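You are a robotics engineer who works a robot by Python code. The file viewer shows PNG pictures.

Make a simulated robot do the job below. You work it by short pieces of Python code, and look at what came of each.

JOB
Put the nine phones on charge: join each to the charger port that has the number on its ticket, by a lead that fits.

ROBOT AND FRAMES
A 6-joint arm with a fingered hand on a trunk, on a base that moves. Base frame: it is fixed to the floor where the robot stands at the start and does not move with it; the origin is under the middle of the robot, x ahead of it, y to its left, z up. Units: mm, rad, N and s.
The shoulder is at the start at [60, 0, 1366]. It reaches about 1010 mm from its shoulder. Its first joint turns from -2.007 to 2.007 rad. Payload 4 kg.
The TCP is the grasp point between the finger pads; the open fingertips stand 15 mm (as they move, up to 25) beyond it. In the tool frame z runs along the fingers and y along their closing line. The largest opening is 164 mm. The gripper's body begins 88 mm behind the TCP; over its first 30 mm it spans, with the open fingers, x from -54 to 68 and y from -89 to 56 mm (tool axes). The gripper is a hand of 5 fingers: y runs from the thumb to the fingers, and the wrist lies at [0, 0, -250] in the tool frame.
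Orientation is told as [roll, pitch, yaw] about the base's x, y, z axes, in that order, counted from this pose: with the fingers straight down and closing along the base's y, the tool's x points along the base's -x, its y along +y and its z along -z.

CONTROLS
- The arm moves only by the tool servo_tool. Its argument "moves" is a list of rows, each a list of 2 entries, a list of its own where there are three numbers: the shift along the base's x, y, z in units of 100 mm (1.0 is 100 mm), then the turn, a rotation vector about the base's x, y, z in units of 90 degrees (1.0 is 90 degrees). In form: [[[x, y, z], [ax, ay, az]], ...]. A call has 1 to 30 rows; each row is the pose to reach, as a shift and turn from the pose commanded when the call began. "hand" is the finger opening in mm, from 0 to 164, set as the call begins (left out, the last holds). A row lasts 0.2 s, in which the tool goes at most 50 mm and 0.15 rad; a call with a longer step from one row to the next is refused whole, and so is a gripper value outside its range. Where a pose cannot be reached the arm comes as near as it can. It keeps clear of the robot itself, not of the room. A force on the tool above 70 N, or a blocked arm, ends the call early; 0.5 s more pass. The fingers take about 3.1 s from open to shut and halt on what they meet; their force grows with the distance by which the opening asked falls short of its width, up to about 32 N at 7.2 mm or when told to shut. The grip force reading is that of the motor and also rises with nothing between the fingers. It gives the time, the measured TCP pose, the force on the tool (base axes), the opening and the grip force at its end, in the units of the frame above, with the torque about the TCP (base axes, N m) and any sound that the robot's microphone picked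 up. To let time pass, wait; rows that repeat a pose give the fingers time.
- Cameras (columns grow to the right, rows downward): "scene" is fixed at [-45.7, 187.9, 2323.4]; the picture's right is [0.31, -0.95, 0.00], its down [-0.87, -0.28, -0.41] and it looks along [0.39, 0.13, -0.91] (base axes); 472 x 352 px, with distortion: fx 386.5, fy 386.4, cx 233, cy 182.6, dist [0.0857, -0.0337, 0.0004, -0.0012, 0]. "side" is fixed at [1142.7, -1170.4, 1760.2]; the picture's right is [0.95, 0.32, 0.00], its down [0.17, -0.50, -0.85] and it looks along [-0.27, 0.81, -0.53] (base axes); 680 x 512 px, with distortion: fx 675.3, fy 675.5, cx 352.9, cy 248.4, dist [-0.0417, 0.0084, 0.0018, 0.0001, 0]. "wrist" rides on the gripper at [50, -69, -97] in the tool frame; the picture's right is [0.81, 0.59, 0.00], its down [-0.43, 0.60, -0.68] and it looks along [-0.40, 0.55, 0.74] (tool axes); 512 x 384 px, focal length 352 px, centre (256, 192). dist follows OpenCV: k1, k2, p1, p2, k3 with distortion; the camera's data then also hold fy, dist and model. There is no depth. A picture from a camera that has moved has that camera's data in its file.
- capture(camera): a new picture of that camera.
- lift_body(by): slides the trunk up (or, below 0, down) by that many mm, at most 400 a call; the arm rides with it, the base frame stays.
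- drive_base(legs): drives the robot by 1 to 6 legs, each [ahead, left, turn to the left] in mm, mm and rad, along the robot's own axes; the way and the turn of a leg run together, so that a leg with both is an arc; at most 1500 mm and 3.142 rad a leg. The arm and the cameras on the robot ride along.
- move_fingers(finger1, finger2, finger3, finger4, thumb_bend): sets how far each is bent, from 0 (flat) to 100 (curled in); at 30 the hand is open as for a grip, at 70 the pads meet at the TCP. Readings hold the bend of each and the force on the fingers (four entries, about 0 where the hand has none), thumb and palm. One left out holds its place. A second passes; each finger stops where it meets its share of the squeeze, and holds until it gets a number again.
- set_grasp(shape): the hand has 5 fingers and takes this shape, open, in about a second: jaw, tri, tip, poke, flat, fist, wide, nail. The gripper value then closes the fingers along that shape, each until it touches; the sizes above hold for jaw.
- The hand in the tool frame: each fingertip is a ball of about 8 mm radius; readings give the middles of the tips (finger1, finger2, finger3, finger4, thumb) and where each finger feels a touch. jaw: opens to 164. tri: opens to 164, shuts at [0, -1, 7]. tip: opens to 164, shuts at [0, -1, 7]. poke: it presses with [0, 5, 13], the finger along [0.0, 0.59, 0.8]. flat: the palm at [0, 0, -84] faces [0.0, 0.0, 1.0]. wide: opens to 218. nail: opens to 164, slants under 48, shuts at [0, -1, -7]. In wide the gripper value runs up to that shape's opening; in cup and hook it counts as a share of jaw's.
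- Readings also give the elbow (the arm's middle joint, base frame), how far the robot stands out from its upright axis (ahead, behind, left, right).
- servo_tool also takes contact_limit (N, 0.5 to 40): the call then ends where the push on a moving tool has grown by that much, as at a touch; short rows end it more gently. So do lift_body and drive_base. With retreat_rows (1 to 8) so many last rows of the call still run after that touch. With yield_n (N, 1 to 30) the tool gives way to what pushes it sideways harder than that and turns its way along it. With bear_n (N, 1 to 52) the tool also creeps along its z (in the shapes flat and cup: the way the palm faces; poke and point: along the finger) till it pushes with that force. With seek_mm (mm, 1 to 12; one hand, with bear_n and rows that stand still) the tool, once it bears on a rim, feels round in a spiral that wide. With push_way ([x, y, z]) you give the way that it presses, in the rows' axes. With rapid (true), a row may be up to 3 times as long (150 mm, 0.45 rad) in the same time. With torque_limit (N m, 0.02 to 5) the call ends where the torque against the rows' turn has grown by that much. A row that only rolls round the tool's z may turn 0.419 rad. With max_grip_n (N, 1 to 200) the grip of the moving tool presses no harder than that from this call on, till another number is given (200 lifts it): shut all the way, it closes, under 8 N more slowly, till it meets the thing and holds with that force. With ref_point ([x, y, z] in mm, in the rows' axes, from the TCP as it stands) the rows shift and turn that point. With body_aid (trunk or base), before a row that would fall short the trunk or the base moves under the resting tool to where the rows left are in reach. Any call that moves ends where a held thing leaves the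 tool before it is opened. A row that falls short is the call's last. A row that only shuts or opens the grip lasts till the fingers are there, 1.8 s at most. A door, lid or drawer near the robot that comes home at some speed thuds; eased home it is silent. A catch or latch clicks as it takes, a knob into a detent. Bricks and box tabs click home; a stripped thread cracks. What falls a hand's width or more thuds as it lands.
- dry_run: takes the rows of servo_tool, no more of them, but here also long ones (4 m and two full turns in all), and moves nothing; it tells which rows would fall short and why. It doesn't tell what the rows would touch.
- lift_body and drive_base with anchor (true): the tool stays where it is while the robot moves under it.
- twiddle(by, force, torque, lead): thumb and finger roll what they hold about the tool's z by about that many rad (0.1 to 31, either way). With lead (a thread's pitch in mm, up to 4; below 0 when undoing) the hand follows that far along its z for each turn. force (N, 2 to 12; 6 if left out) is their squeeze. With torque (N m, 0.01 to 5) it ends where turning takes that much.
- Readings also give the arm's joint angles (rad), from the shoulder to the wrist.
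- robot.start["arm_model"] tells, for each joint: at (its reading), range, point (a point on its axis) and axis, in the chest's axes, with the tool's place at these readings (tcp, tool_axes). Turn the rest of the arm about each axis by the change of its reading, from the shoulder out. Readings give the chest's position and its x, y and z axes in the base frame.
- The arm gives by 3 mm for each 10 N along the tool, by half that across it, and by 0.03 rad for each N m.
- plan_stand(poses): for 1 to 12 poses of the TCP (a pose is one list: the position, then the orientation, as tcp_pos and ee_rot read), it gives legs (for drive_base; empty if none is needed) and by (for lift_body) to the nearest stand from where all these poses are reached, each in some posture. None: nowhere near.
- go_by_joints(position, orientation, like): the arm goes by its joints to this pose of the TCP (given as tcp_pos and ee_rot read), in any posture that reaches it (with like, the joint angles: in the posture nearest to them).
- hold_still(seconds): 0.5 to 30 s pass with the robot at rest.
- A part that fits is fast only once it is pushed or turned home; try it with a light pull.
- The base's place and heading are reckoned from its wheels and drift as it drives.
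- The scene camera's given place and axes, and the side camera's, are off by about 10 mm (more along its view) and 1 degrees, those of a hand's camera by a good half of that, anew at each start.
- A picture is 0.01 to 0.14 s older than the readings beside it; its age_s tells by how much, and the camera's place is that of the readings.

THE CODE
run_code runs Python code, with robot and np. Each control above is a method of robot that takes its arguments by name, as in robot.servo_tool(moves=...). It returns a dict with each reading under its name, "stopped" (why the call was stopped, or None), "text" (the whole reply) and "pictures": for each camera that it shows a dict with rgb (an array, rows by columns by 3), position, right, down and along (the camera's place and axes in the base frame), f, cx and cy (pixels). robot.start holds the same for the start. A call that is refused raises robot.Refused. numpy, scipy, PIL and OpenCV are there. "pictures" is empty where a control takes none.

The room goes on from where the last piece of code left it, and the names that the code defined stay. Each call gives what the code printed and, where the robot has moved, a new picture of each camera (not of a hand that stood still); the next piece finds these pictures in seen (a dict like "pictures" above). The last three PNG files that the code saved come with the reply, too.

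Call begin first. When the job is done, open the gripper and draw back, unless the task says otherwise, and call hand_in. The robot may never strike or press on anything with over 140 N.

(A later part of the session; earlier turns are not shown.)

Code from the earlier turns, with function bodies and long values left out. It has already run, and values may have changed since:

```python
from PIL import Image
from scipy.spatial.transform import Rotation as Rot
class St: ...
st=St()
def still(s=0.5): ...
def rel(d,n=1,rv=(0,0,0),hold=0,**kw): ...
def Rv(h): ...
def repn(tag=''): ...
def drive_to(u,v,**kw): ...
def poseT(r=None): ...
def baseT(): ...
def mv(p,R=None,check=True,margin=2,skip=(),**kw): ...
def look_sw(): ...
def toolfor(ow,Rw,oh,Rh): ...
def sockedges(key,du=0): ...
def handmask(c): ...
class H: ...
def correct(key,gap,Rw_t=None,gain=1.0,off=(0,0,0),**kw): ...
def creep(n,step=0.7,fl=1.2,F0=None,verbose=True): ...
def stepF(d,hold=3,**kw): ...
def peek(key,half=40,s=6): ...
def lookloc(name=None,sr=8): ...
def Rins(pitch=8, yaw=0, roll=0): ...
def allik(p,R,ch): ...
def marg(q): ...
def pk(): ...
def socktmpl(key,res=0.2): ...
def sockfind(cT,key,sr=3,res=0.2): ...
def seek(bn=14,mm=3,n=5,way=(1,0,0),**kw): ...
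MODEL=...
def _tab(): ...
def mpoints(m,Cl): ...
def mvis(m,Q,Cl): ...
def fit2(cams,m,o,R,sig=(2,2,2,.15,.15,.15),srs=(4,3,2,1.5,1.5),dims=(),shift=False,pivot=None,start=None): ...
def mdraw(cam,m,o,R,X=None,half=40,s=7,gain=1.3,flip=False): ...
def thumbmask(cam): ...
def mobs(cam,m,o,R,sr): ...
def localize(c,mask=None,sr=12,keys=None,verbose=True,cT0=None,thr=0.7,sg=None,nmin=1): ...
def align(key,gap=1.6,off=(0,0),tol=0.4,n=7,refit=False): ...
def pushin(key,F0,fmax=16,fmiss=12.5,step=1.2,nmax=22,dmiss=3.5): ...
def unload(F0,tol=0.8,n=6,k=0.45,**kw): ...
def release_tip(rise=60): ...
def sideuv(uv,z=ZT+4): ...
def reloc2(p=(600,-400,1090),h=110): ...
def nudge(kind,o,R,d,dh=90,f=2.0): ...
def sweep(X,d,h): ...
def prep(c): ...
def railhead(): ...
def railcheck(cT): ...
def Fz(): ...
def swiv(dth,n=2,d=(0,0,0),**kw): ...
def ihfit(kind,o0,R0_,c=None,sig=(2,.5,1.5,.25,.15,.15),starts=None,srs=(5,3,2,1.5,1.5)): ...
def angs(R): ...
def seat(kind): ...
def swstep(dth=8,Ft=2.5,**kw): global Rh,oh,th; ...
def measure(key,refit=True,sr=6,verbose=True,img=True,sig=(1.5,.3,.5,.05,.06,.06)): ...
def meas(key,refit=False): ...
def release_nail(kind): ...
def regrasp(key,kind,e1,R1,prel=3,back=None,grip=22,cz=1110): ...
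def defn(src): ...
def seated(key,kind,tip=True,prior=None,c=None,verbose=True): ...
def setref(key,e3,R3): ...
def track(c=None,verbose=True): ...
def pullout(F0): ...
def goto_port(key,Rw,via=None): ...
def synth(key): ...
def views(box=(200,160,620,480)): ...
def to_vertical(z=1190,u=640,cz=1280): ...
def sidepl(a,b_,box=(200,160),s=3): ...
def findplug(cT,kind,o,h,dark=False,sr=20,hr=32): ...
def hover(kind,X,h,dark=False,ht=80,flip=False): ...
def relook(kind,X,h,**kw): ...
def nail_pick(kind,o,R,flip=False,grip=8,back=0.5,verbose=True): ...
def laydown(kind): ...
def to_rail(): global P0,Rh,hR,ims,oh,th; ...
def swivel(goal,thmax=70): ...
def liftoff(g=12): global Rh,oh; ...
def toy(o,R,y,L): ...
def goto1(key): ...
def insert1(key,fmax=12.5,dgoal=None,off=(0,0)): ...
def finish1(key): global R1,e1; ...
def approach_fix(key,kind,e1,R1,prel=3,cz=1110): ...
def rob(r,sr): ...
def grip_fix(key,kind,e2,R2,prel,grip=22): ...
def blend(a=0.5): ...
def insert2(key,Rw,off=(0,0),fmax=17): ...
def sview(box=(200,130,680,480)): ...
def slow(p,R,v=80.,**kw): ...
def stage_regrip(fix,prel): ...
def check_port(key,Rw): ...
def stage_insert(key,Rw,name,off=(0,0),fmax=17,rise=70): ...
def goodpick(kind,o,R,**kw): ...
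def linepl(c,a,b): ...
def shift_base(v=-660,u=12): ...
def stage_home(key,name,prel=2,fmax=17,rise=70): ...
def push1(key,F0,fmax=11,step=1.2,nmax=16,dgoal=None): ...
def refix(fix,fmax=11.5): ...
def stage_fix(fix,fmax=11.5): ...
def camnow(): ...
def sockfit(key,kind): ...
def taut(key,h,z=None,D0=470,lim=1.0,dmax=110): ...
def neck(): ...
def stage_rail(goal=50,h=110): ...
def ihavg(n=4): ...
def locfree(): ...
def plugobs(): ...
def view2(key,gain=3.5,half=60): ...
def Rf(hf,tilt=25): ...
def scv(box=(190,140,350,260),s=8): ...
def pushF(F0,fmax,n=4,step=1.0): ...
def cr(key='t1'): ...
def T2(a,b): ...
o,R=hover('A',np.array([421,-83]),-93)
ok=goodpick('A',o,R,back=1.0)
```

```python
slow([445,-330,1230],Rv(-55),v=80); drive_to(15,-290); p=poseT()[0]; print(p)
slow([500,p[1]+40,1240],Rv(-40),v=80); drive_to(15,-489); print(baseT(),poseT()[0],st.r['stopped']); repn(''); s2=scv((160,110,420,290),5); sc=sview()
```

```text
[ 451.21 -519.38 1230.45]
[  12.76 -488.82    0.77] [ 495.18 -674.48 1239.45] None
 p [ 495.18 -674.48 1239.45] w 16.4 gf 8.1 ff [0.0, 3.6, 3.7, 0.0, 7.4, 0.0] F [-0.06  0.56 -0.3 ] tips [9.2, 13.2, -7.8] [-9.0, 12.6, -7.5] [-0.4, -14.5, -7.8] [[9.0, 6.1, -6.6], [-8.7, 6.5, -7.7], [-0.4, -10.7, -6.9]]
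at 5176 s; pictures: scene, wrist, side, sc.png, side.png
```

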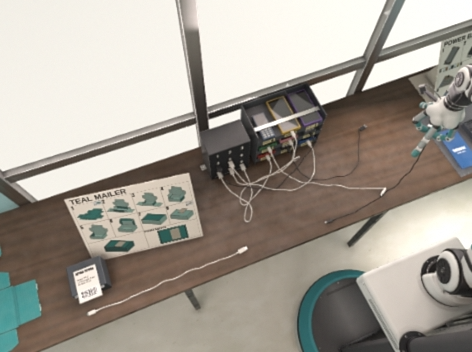

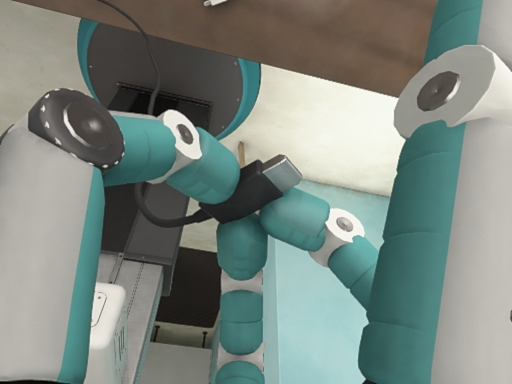

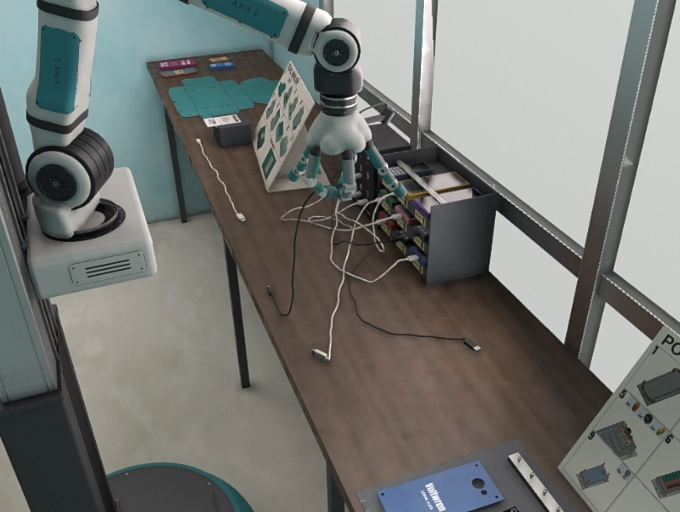

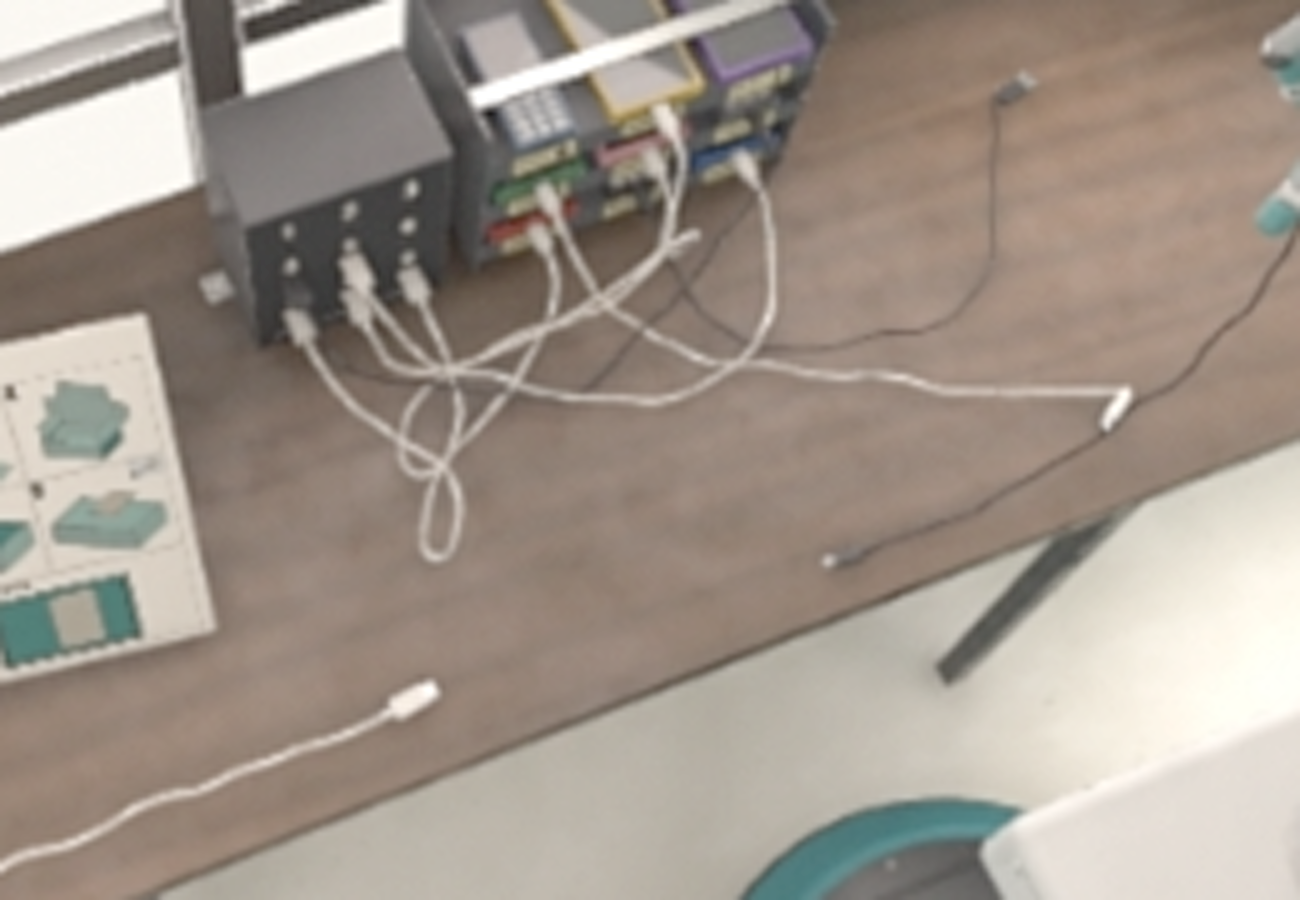

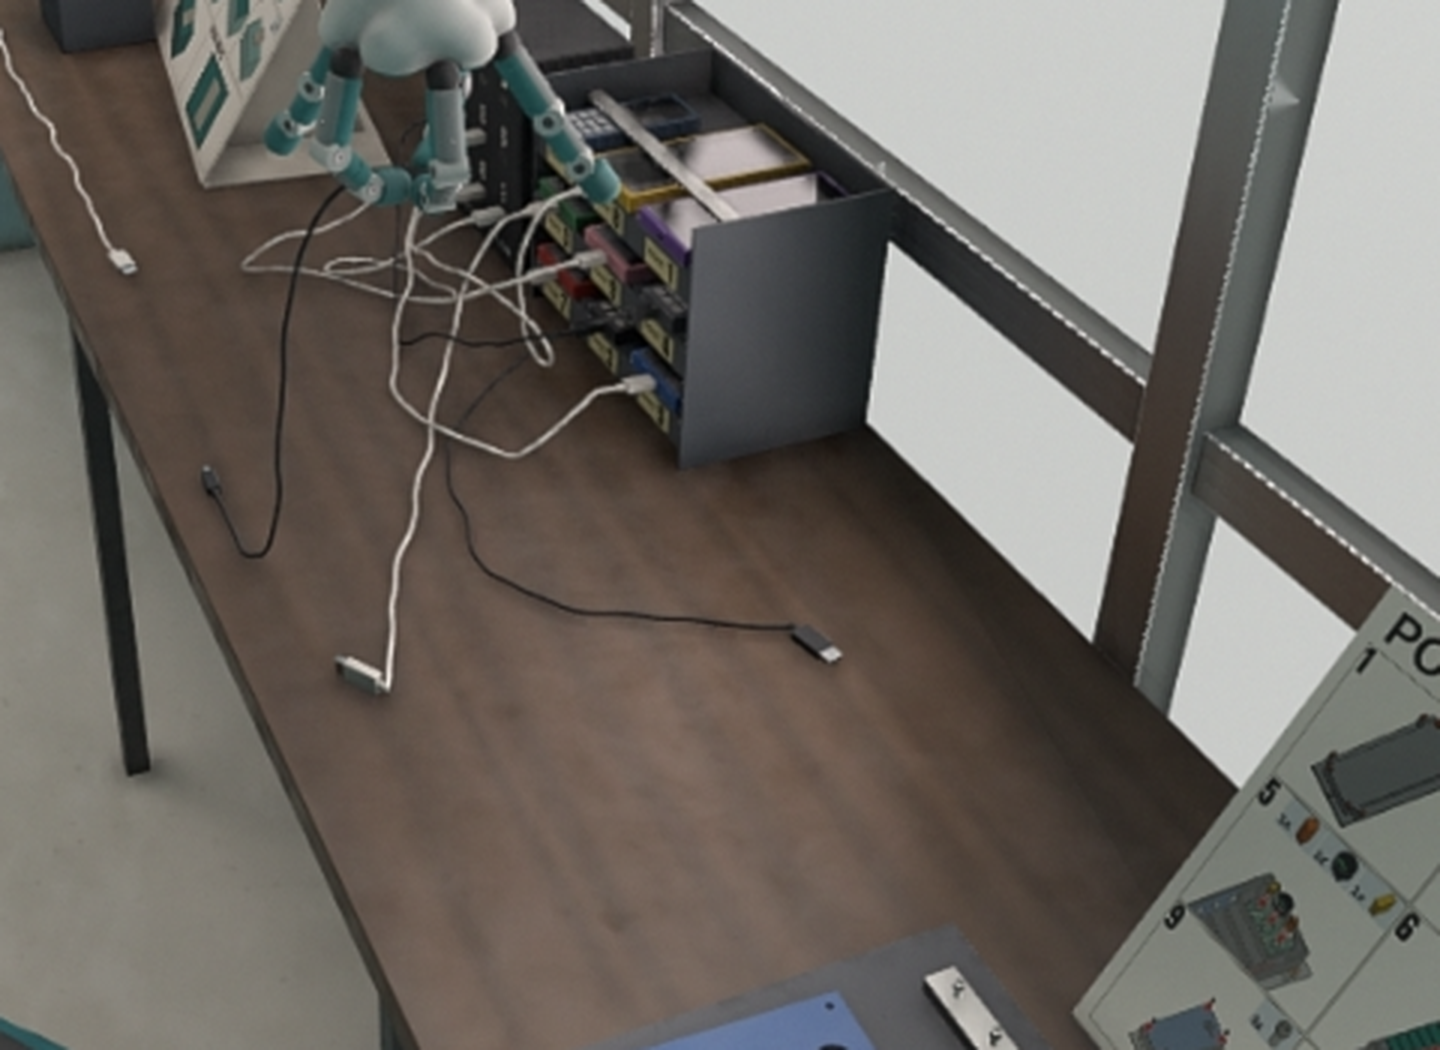

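```python
slow([690,-570,1275],Rv(-10),v=80); sc=sview(); a=np.array(Image.open('side.png')); Image.fromarray(a).save('a.png')
slow([620,-470,1180],Rv(30),v=80)
stage_rail(57,h=100); sc=sview()
```

```text
loc ['td1', 'td2', 's1'] rms 0.15 d [-5.46  4.13 -0.67] [ 0.03  0.01 -0.09]
short 4.1 0.01
over rail [14.9 -1.4 -5.7] th -4 yaw 2 roll 6 30.2
seated p [ 781.77 -491.96 1063.22] w 17.3 gf 3.8 ff [0.0, 2.0, 2.6, 0.0, 4.9, 0.0] F [-0.58  0.54  4.63] tips [8.7, 13.0, -7.0] [-8.7, 12.4, -8.0] [0.4, -14.5, -9.1] [[10.0, 6.1, -6.6], [-9.0, 6.5, -7.4], [0.2, -9.0, -9.6]] 
   [15.3 -1.4 -8.1] th -2 yaw 2 roll 2 25.8
8 | th 10 yaw -1 roll -1 cen [ 0.9  0.  -6.6] sc 26.6 w 16.3 ff [0.1, 2.4, 2.5, 0.0, 4.1] F [-0.  -0.3  3. ] b 15.0
16 | th 14 yaw -1 roll -2 cen [ 0.7 -0.1 -6.4] sc 30.1 w 16.1 ff [0.0, 2.1, 2.0, 0.1, 4.3] F [0.1 0.9 1.4] b 15.0
24 | th 25 yaw -3 roll -17 cen [ 1.2  0.1 -7. ] sc 34.7 w 15.9 ff [0.1, 2.3, 1.7, 0.1, 4.5] F [0.5 0.3 1.6] b 15.0
32 | th 25 yaw -1 roll -6 cen [ 1.   0.7 -8. ] sc 38.8 w 17.0 ff [0.0, 1.8, 1.4, 0.0, 3.3] F [0.  0.3 1.2] b 15.0
40 | th 24 yaw 8 roll 11 cen [ 1.1  0.9 -7.8] sc 16.8 w 15.6 ff [0.0, 1.3, 0.4, 0.1, 1.5] F [ 0.4 -0.   0. ] b 13.0
48 | th 38 yaw 8 roll 9 cen [ 2.  2. -9.] sc 32.6 w 15.2 ff [0.0, 2.0, 0.5, 0.1, 2.0] F [0.3 0.  0.5] b 20.0
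56 | th 50 yaw 5 roll -15 cen [ 2.1  1.8 -8.4] sc 33.2 w 14.3 ff [0.0, 3.0, 0.0, 0.0, 2.1] F [0.3 0.1 0.4] b 20.0
64 | th 57 yaw 4 roll -17 cen [ 3.3  1.4 -9.3] sc 34.0 w 13.0 ff [0.1, 3.3, 0.0, 0.0, 2.5] F [ 0.1 -0.2  1. ] b 21.0
off p [ 739.34 -492.19 1079.42] w 11.3 gf 8.6 ff [0.0, 7.1, 1.2, 0.0, 7.1, 0.0] F [-0.2  -0.01 -0.02] tips [7.4, 13.5, -7.2] [-6.7, 8.2, -9.5] [-0.3, -13.0, -8.7] [[7.3, 7.3, -7.0], [-0.7, 7.1, -12.8], [3.2, -8.6, -5.2]] 
   [11.1  0.6  2.3] th 55 yaw 3 roll -18 37.3
at 5218 s; pictures: scene, wrist, side, a.png, ih.png, side.png
```

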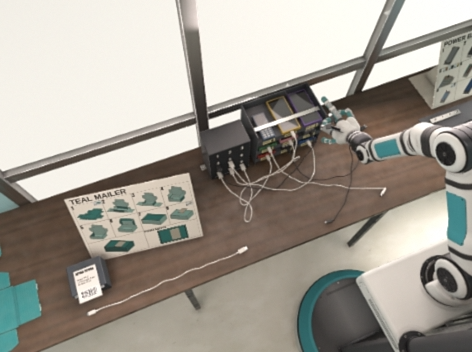

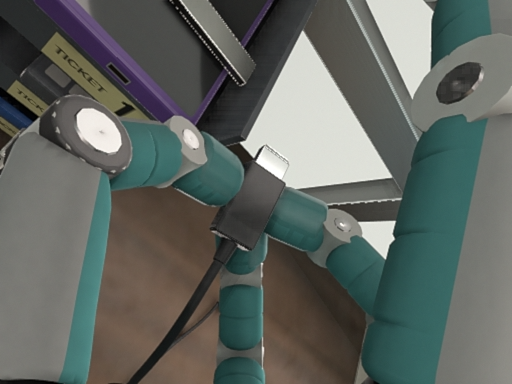

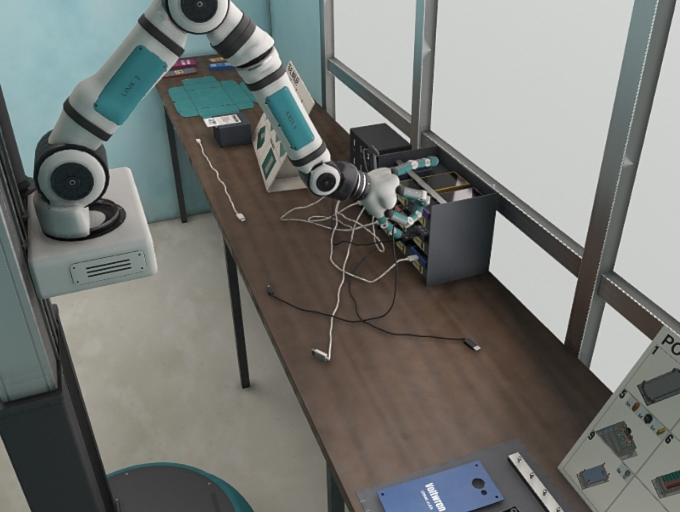

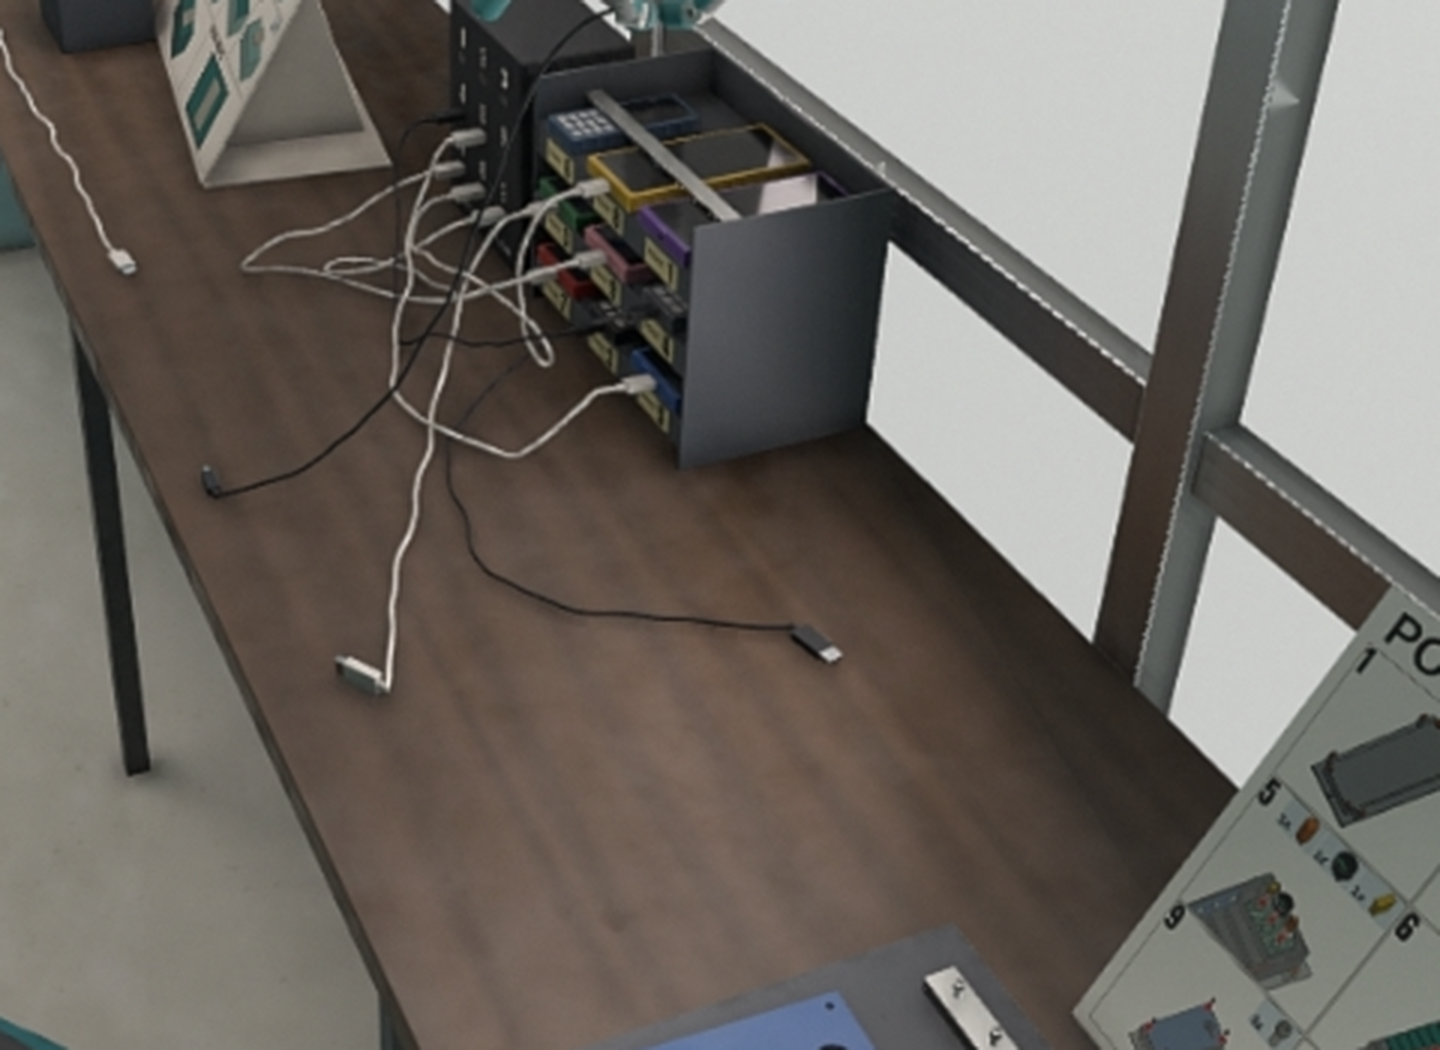

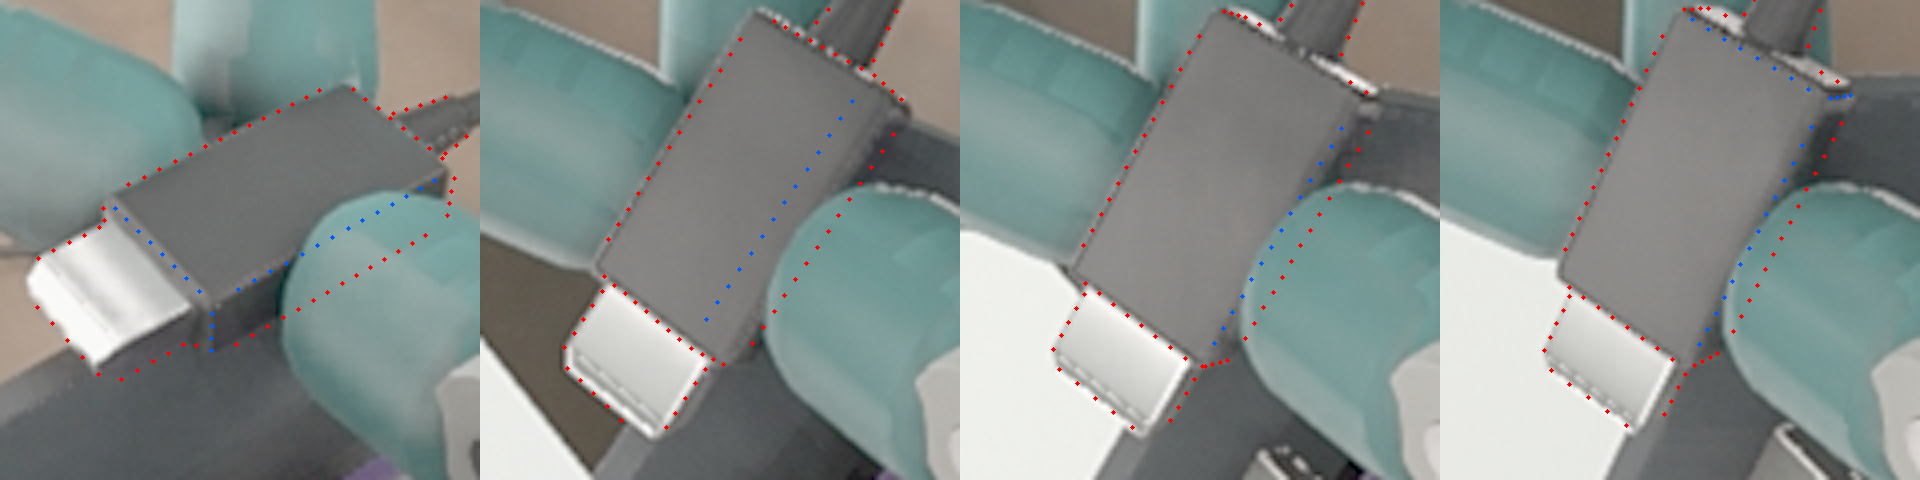

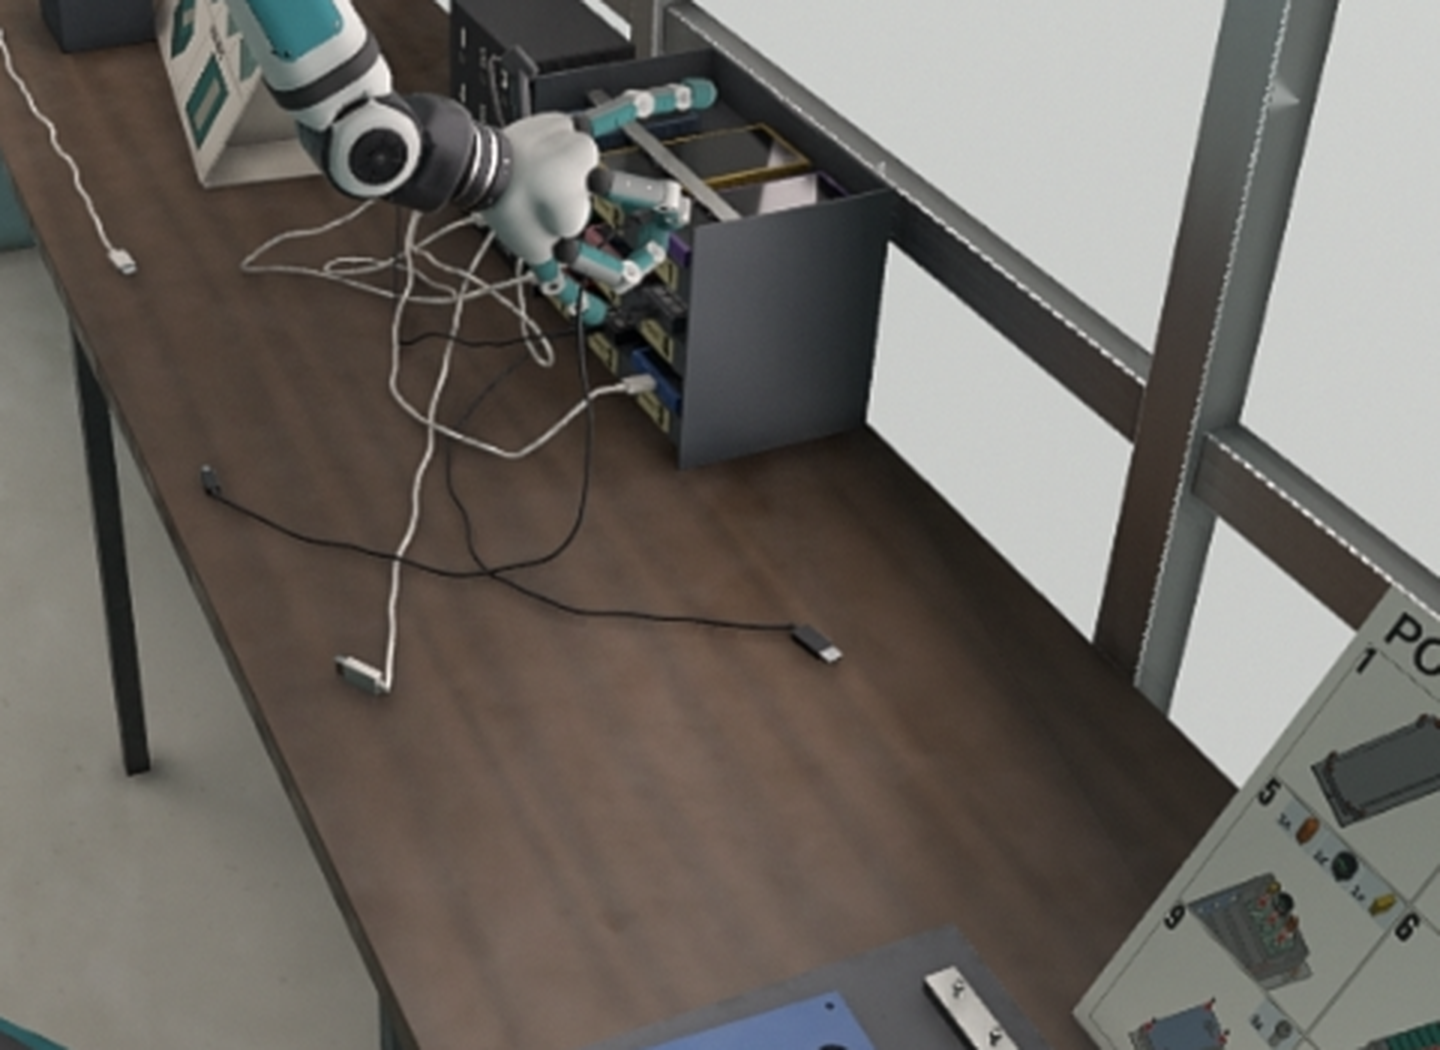

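```python
ihbest(10); goto2('p1'); ihbest(10); raycorr(1.05); measure('p1',refit=False,sr=4,img=False); view2('p1',3.0); repn('')
```

```text
38.8 [11.1  0.6  2.2] th 55 yaw 3 roll -19 [[-10.1, -6.5, -0.0], [-10.1, 10.0, 1.0]]
   38.0 [11.1  0.5  2.1] th 56 yaw 3 roll -19 [[-10.0, -6.6, -0.2], [-10.0, 9.9, 0.9]]
   38.0 [11.1  0.5  2.1] th 56 yaw 3 roll -19 [[-10.0, -6.6, -0.2], [-10.0, 9.9, 0.9]]
   38.0 [11.1  0.5  2.2] th 55 yaw 3 roll -19 [[-10.1, -6.5, -0.1], [-10.0, 9.9, 1.0]]
   38.0 [11.1  0.6  2.2] th 55 yaw 3 roll -19 [[-10.1, -6.5, 0.1], [-10.1, 10.0, 1.0]]
  clear (4.3, 'charger', 'finger2.2')
  loc ['p1', 'pd1', 'p2'] rms 0.43 d [ 1.09  0.69 -1.17] [-0.01 -0.03  0.06]
  tip-socket [-18.13   0.67   4.78] eul [-0.16 -0.09 -0.01]
   34.4 [11.9 -0.6  1.3] th 54 yaw 8 roll -14 [[-11.8, -5.8, 0.6], [-12.7, 10.0, 0.8]]
   34.2 [11.9 -0.6  1.3] th 54 yaw 8 roll -14 [[-11.8, -5.8, 0.7], [-12.7, 10.0, 0.8]]
   33.9 [11.9 -0.6  1.3] th 54 yaw 8 roll -14 [[-11.8, -5.8, 0.6], [-12.6, 10.0, 0.8]]
   33.9 [11.6 -0.4  1.5] th 57 yaw 6 roll -21 [[-11.6, -6.0, -0.3], [-12.9, 9.7, 1.5]]
   33.8 [11.9 -0.7  1.2] th 54 yaw 8 roll -14 [[-11.8, -5.9, 0.6], [-12.6, 10.0, 0.8]]
  raycorr 1.63 -1.51 [12.5 -1.5  0.2]
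  loc ['p1', 'pd1', 'p2'] rms 0.39 d [ 0.2  -0.1  -0.22] [-0.02 -0.02  0.05]
  tip-socket [-18.9   2.5   8.1] eul [ 4.51 -3.15  4.21]
 p [ 732.04  -32.62 1011.72] w 10.9 gf 12.2 ff [0.0, 10.0, 1.0, 0.0, 10.2, 0.1] F [ 0.06 -0.25  0.23] tips [7.3, 12.0, -6.7] [-5.9, 8.0, -9.1] [0.2, -12.0, -8.1] [[7.2, 6.9, -7.2], [-0.3, 7.2, -12.2], [1.8, -7.6, -8.2]]
at 5228 s; pictures: scene, wrist, side, ih2.png, ih.png
```

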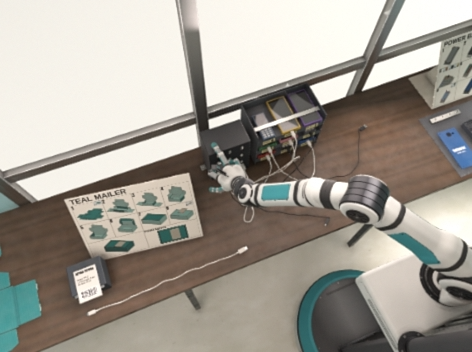

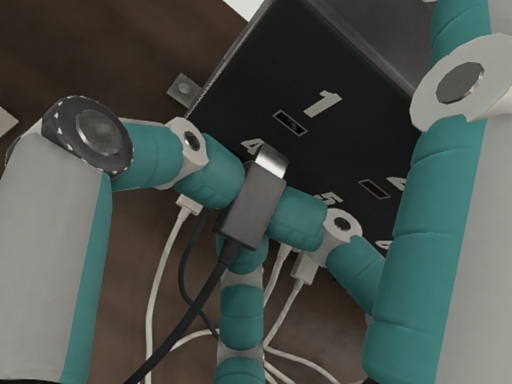

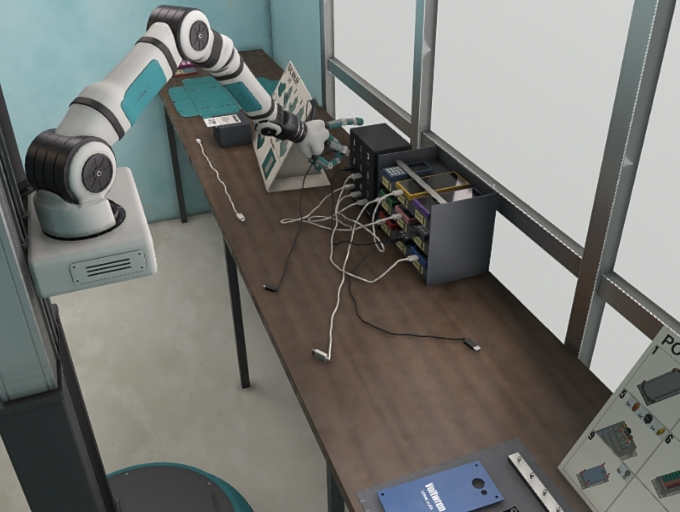

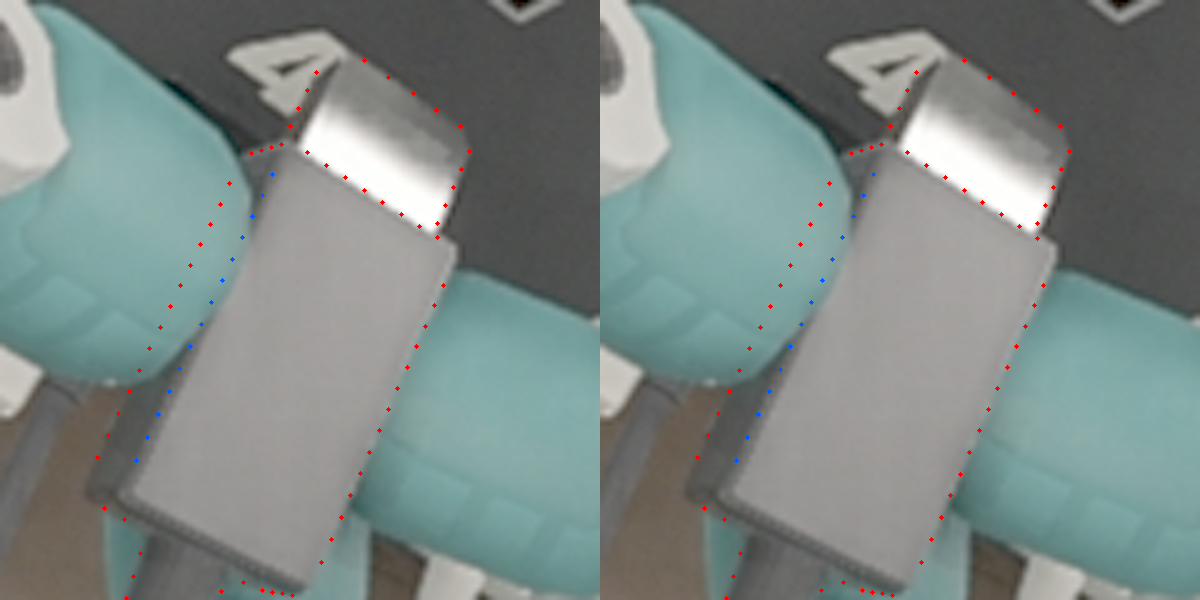

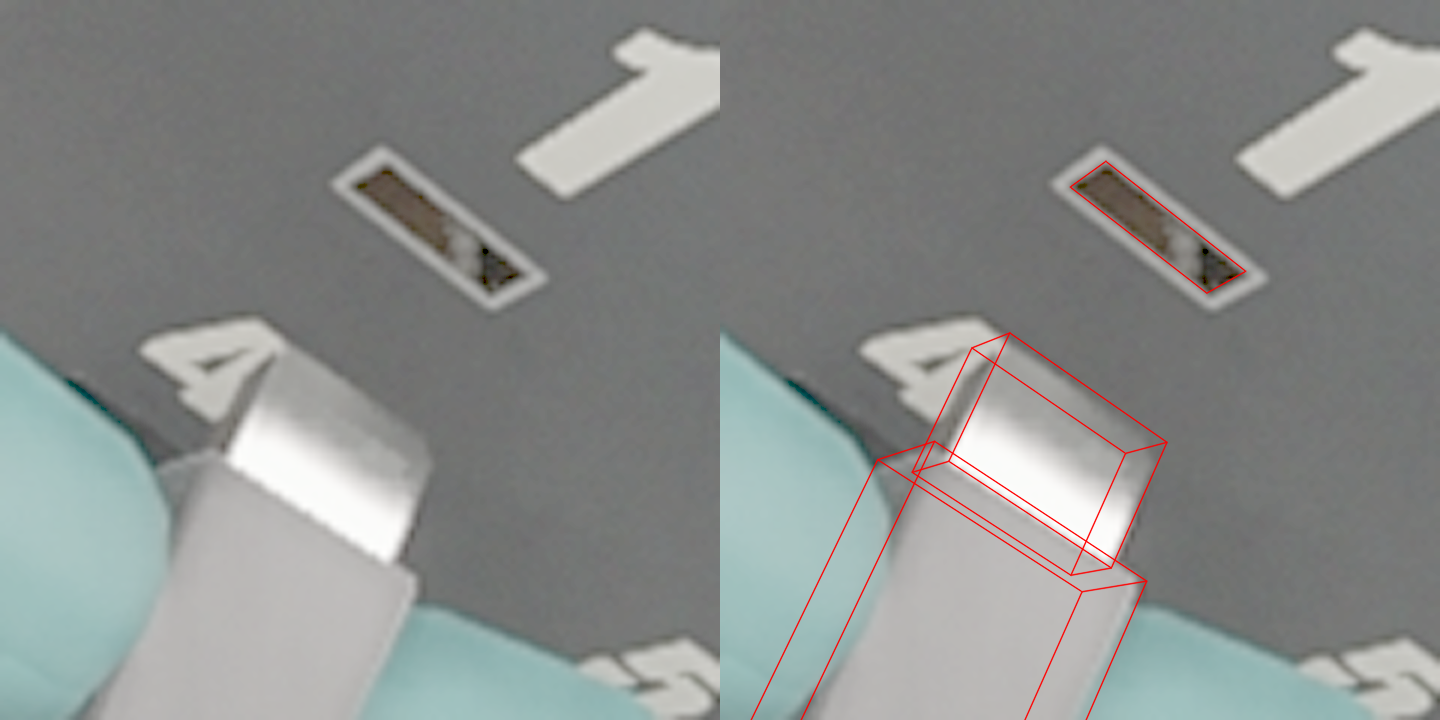

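```python
Ra,Rb=H.rs[0][2],H.rs[3][2]; H.R=Rot.from_matrix([Ra,Rb]).mean().as_matrix(); H.o=(H.rs[0][1]+H.rs[3][1])/2; raycorr(1.2)
measure('p1',refit=False,sr=4,img=False); line2('p1')
```

```text
raycorr 1.4 -0.6 [12.  -0.9  0.9]
  loc ['p1', 'pd1', 'p2'] rms 0.39 d [ 0.19 -0.09 -0.23] [-0.02 -0.02  0.05]
  tip-socket [-18.57   2.1    6.79] eul [ 1.52 -1.35  3.68]
  loc ['p1', 'pd1', 'p2'] rms 0.38 d [-0.46  0.19 -0.64] [-0.   -0.02  0.04]
  tip-socket [-6.01  0.25  1.26] eul [ 0.45 -0.2   0.31]
   align [[-2.7, -0.7, -1.7], [-2.2, 0.2, 1.4], [-1.2, -0.1, -0.5], [-1.2, -0.0, -0.5], [-2.7, 0.4, 0.3], [-2.7, 0.4, 0.4], [-2.1, -0.6, -0.6]]
 p [ 748.62  -33.39 1008.92] w 10.5 gf 12.1 ff [0.1, 10.5, 0.0, 0.0, 10.4, 0.0] F [ 0.01 -0.02 -0.43] tips [8.3, 11.8, -7.3] [-5.6, 8.7, -8.6] [0.2, -11.3, -7.9] [[7.3, 6.8, -7.3], [1.2, -8.1, -7.2]]
at 5240 s; pictures: scene, wrist, side, ih.png
```

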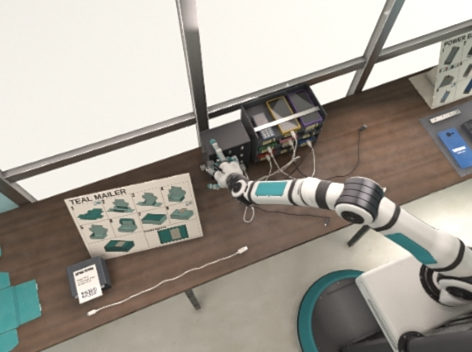

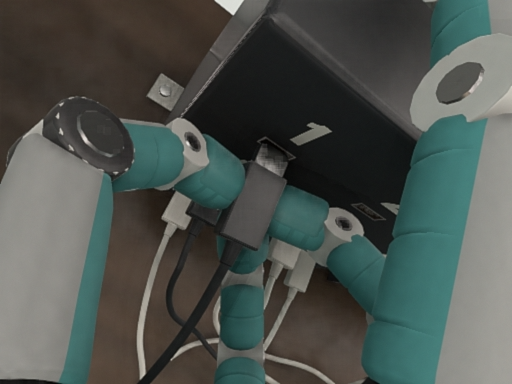

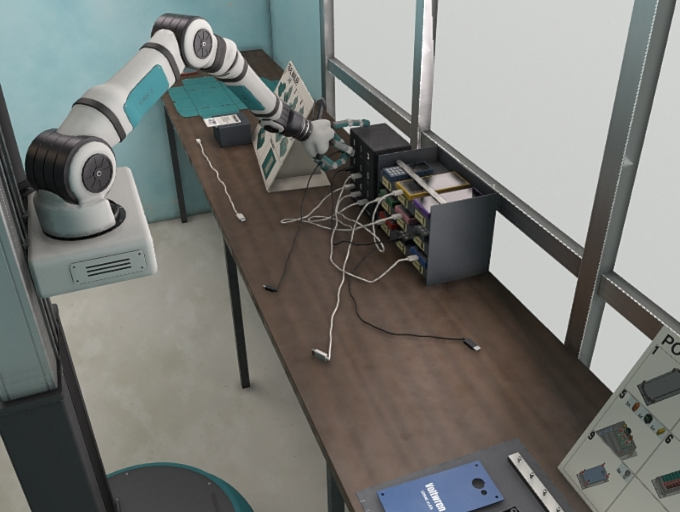

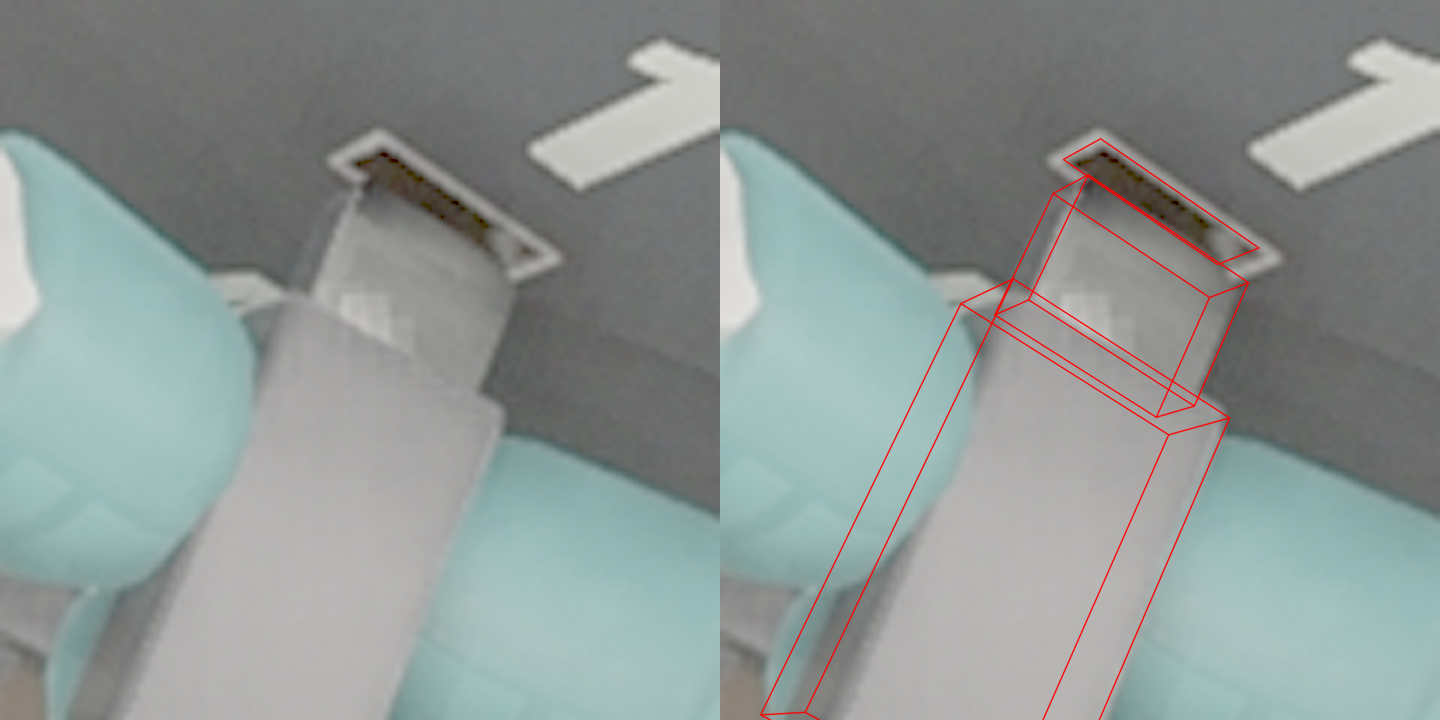

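```python
rel([0,0.3,0.3],1,hold=3); e,F=push2('p1',H.F0); repn('')
```

```text
push -0.1,-0.3,0.6|0.1,-0.0,0.2  0.7,0.0,1.1|0.3,-0.1,0.5  0.7,0.0,1.1|-0.2,0.1,0.4  1.3,-0.1,1.1|-1.9,0.2,-0.1  2.4,-0.2,0.5|-3.9,0.1,-0.4  2.1,0.4,1.2|-4.8,-0.0,-0.5  2.4,0.4,0.6|-5.8,-0.1,-0.6  3.8,-0.3,-1.1|-8.1,0.2,-0.5
 p [ 755.01  -32.63 1008.32] w 12.0 gf 11.5 ff [0.0, 12.1, 1.1, 0.0, 12.1, 0.1] F [-8.06  0.2  -0.97] tips [7.2, 12.2, -9.0] [-6.2, 8.0, -10.4] [-0.1, -11.7, -9.8] [[5.7, 8.8, -7.7], [-1.6, 7.0, -14.0], [1.8, -7.5, -8.7]]
at 5248 s; pictures: scene, wrist, side, ih.png
```

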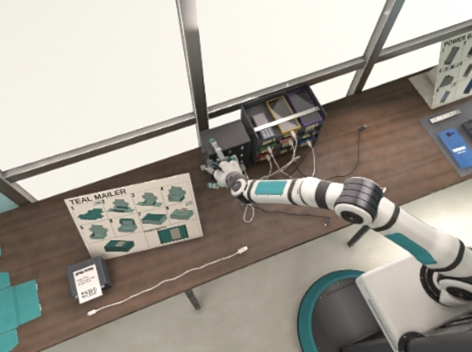

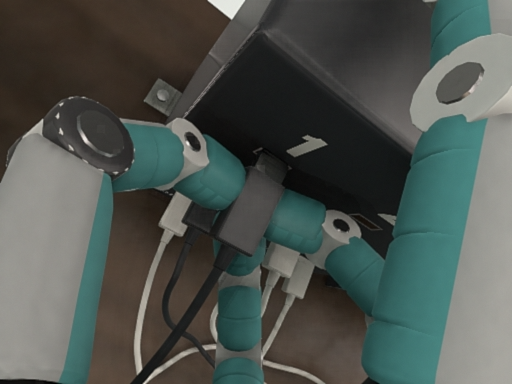

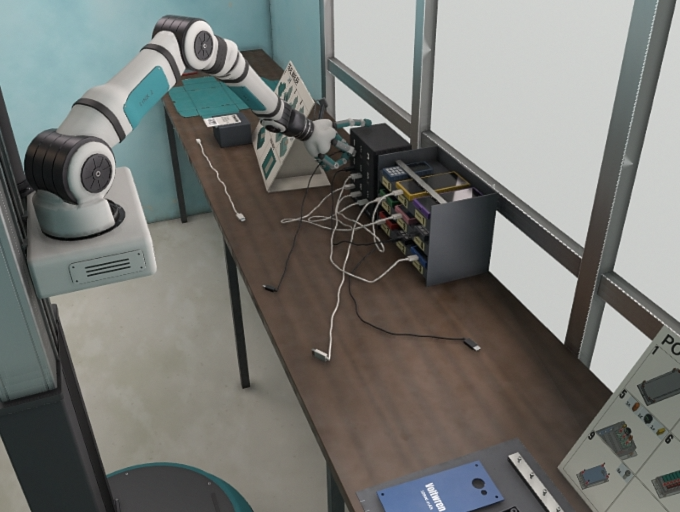

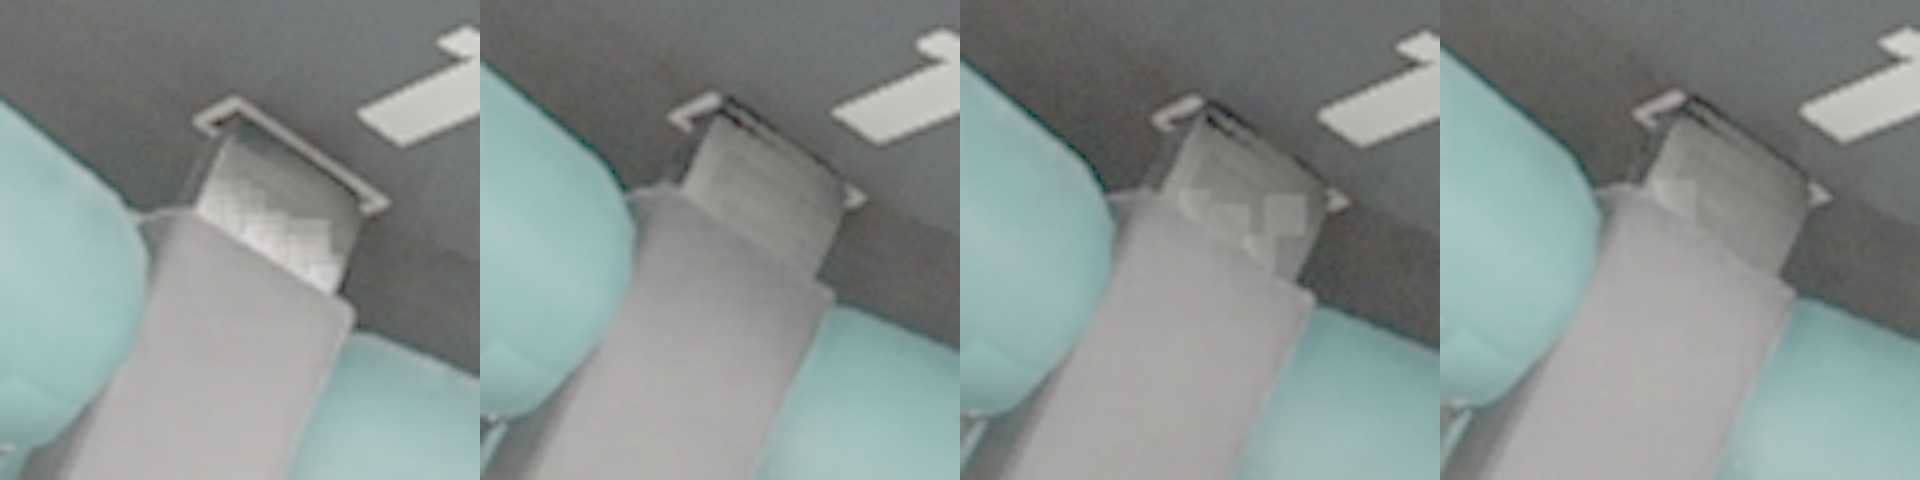

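```python
print(unload(H.F0,tol=1.0)); rel([-3,0,0],2,hold=3); still(0.5)
ihbest(10); raycorr(1.2); measure('p1',refit=False,sr=4,img=False)
defn('''
def push4(key,F0,fmax=7.5,step=0.8,nmax=16,gain=3.0):
    F=Fz()-F0; log=[]; H.ims=[]; e=H.tip-PORT[key]
    for i in range(nmax):
        d=np.array([step,np.clip(0.2*F[1],-.5,.5)*(abs(F[1])>.6),np.clip(0.2*F[2],-.6,.6)*(abs(F[2])>.6)])
        if F[0]>-1.0 and e[0]<1.2:
            lat=H.off-e[1:]; d[1:]=np.clip(0.6*lat*(np.abs(lat)>0.3),-.7,.7)
            if np.abs(lat).max()>0.7 and e[0]>-1.2: d[0]=0.1
        rel(d,1,hold=3); F=Fz()-F0; e,Rw_=measure(key,refit=False,sr=4,verbose=False,img=False)
        log.append(f'{e[0]:.1f},{e[1]:.1f},{e[2]:.1f}|{F[0]:.1f},{F[1]:.1f},{F[2]:.1f}'); H.ims.append(crop(H.cT,PORT[key]-[8,0,0],None,48,5,gain))
        if F[0]<-fmax or e[0]>MODEL[H.kind]['l']-1.5 or (F[0]<-4 and e[0]<1.5): break
    print('   push','  '.join(log)); Image.fromarray(np.hstack(H.ims[:1]+H.ims[-3:])).save('ih.png'); return e,F
''')
view2('p1',3.0)
```

```text
[-0.71 -0.12  0.42]
   33.0 [13.4 -2.4 -0.1] th 48 yaw 14 roll -10 [[-10.8, -7.2, -0.7], [-12.0, 9.2, -1.1]]
   32.9 [13.4 -2.4 -0.1] th 48 yaw 14 roll -10 [[-10.8, -7.2, -0.7], [-12.0, 9.2, -1.1]]
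   32.1 [13.3 -2.3  0. ] th 48 yaw 13 roll -10 [[-10.8, -7.2, -0.6], [-12.1, 9.3, -1.1]]
   31.6 [13.2 -2.   0.3] th 49 yaw 13 roll -10 [[-10.8, -7.1, -0.4], [-12.2, 9.4, -1.0]]
   31.5 [13.3 -2.2  0.1] th 48 yaw 13 roll -10 [[-10.8, -7.2, -0.6], [-12.1, 9.3, -1.0]]
  raycorr 1.22 -0.03 [13.4 -2.4 -0.1]
  loc ['pd1'] rms 0.0 d [-0.15  0.18 -0.09] [0. 0. 0.]
  tip-socket [-1.08  0.65  3.25] eul [ 5.62 -8.79  4.46]
at 5254 s; pictures: scene, wrist, side, ih2.png, ih.png
```

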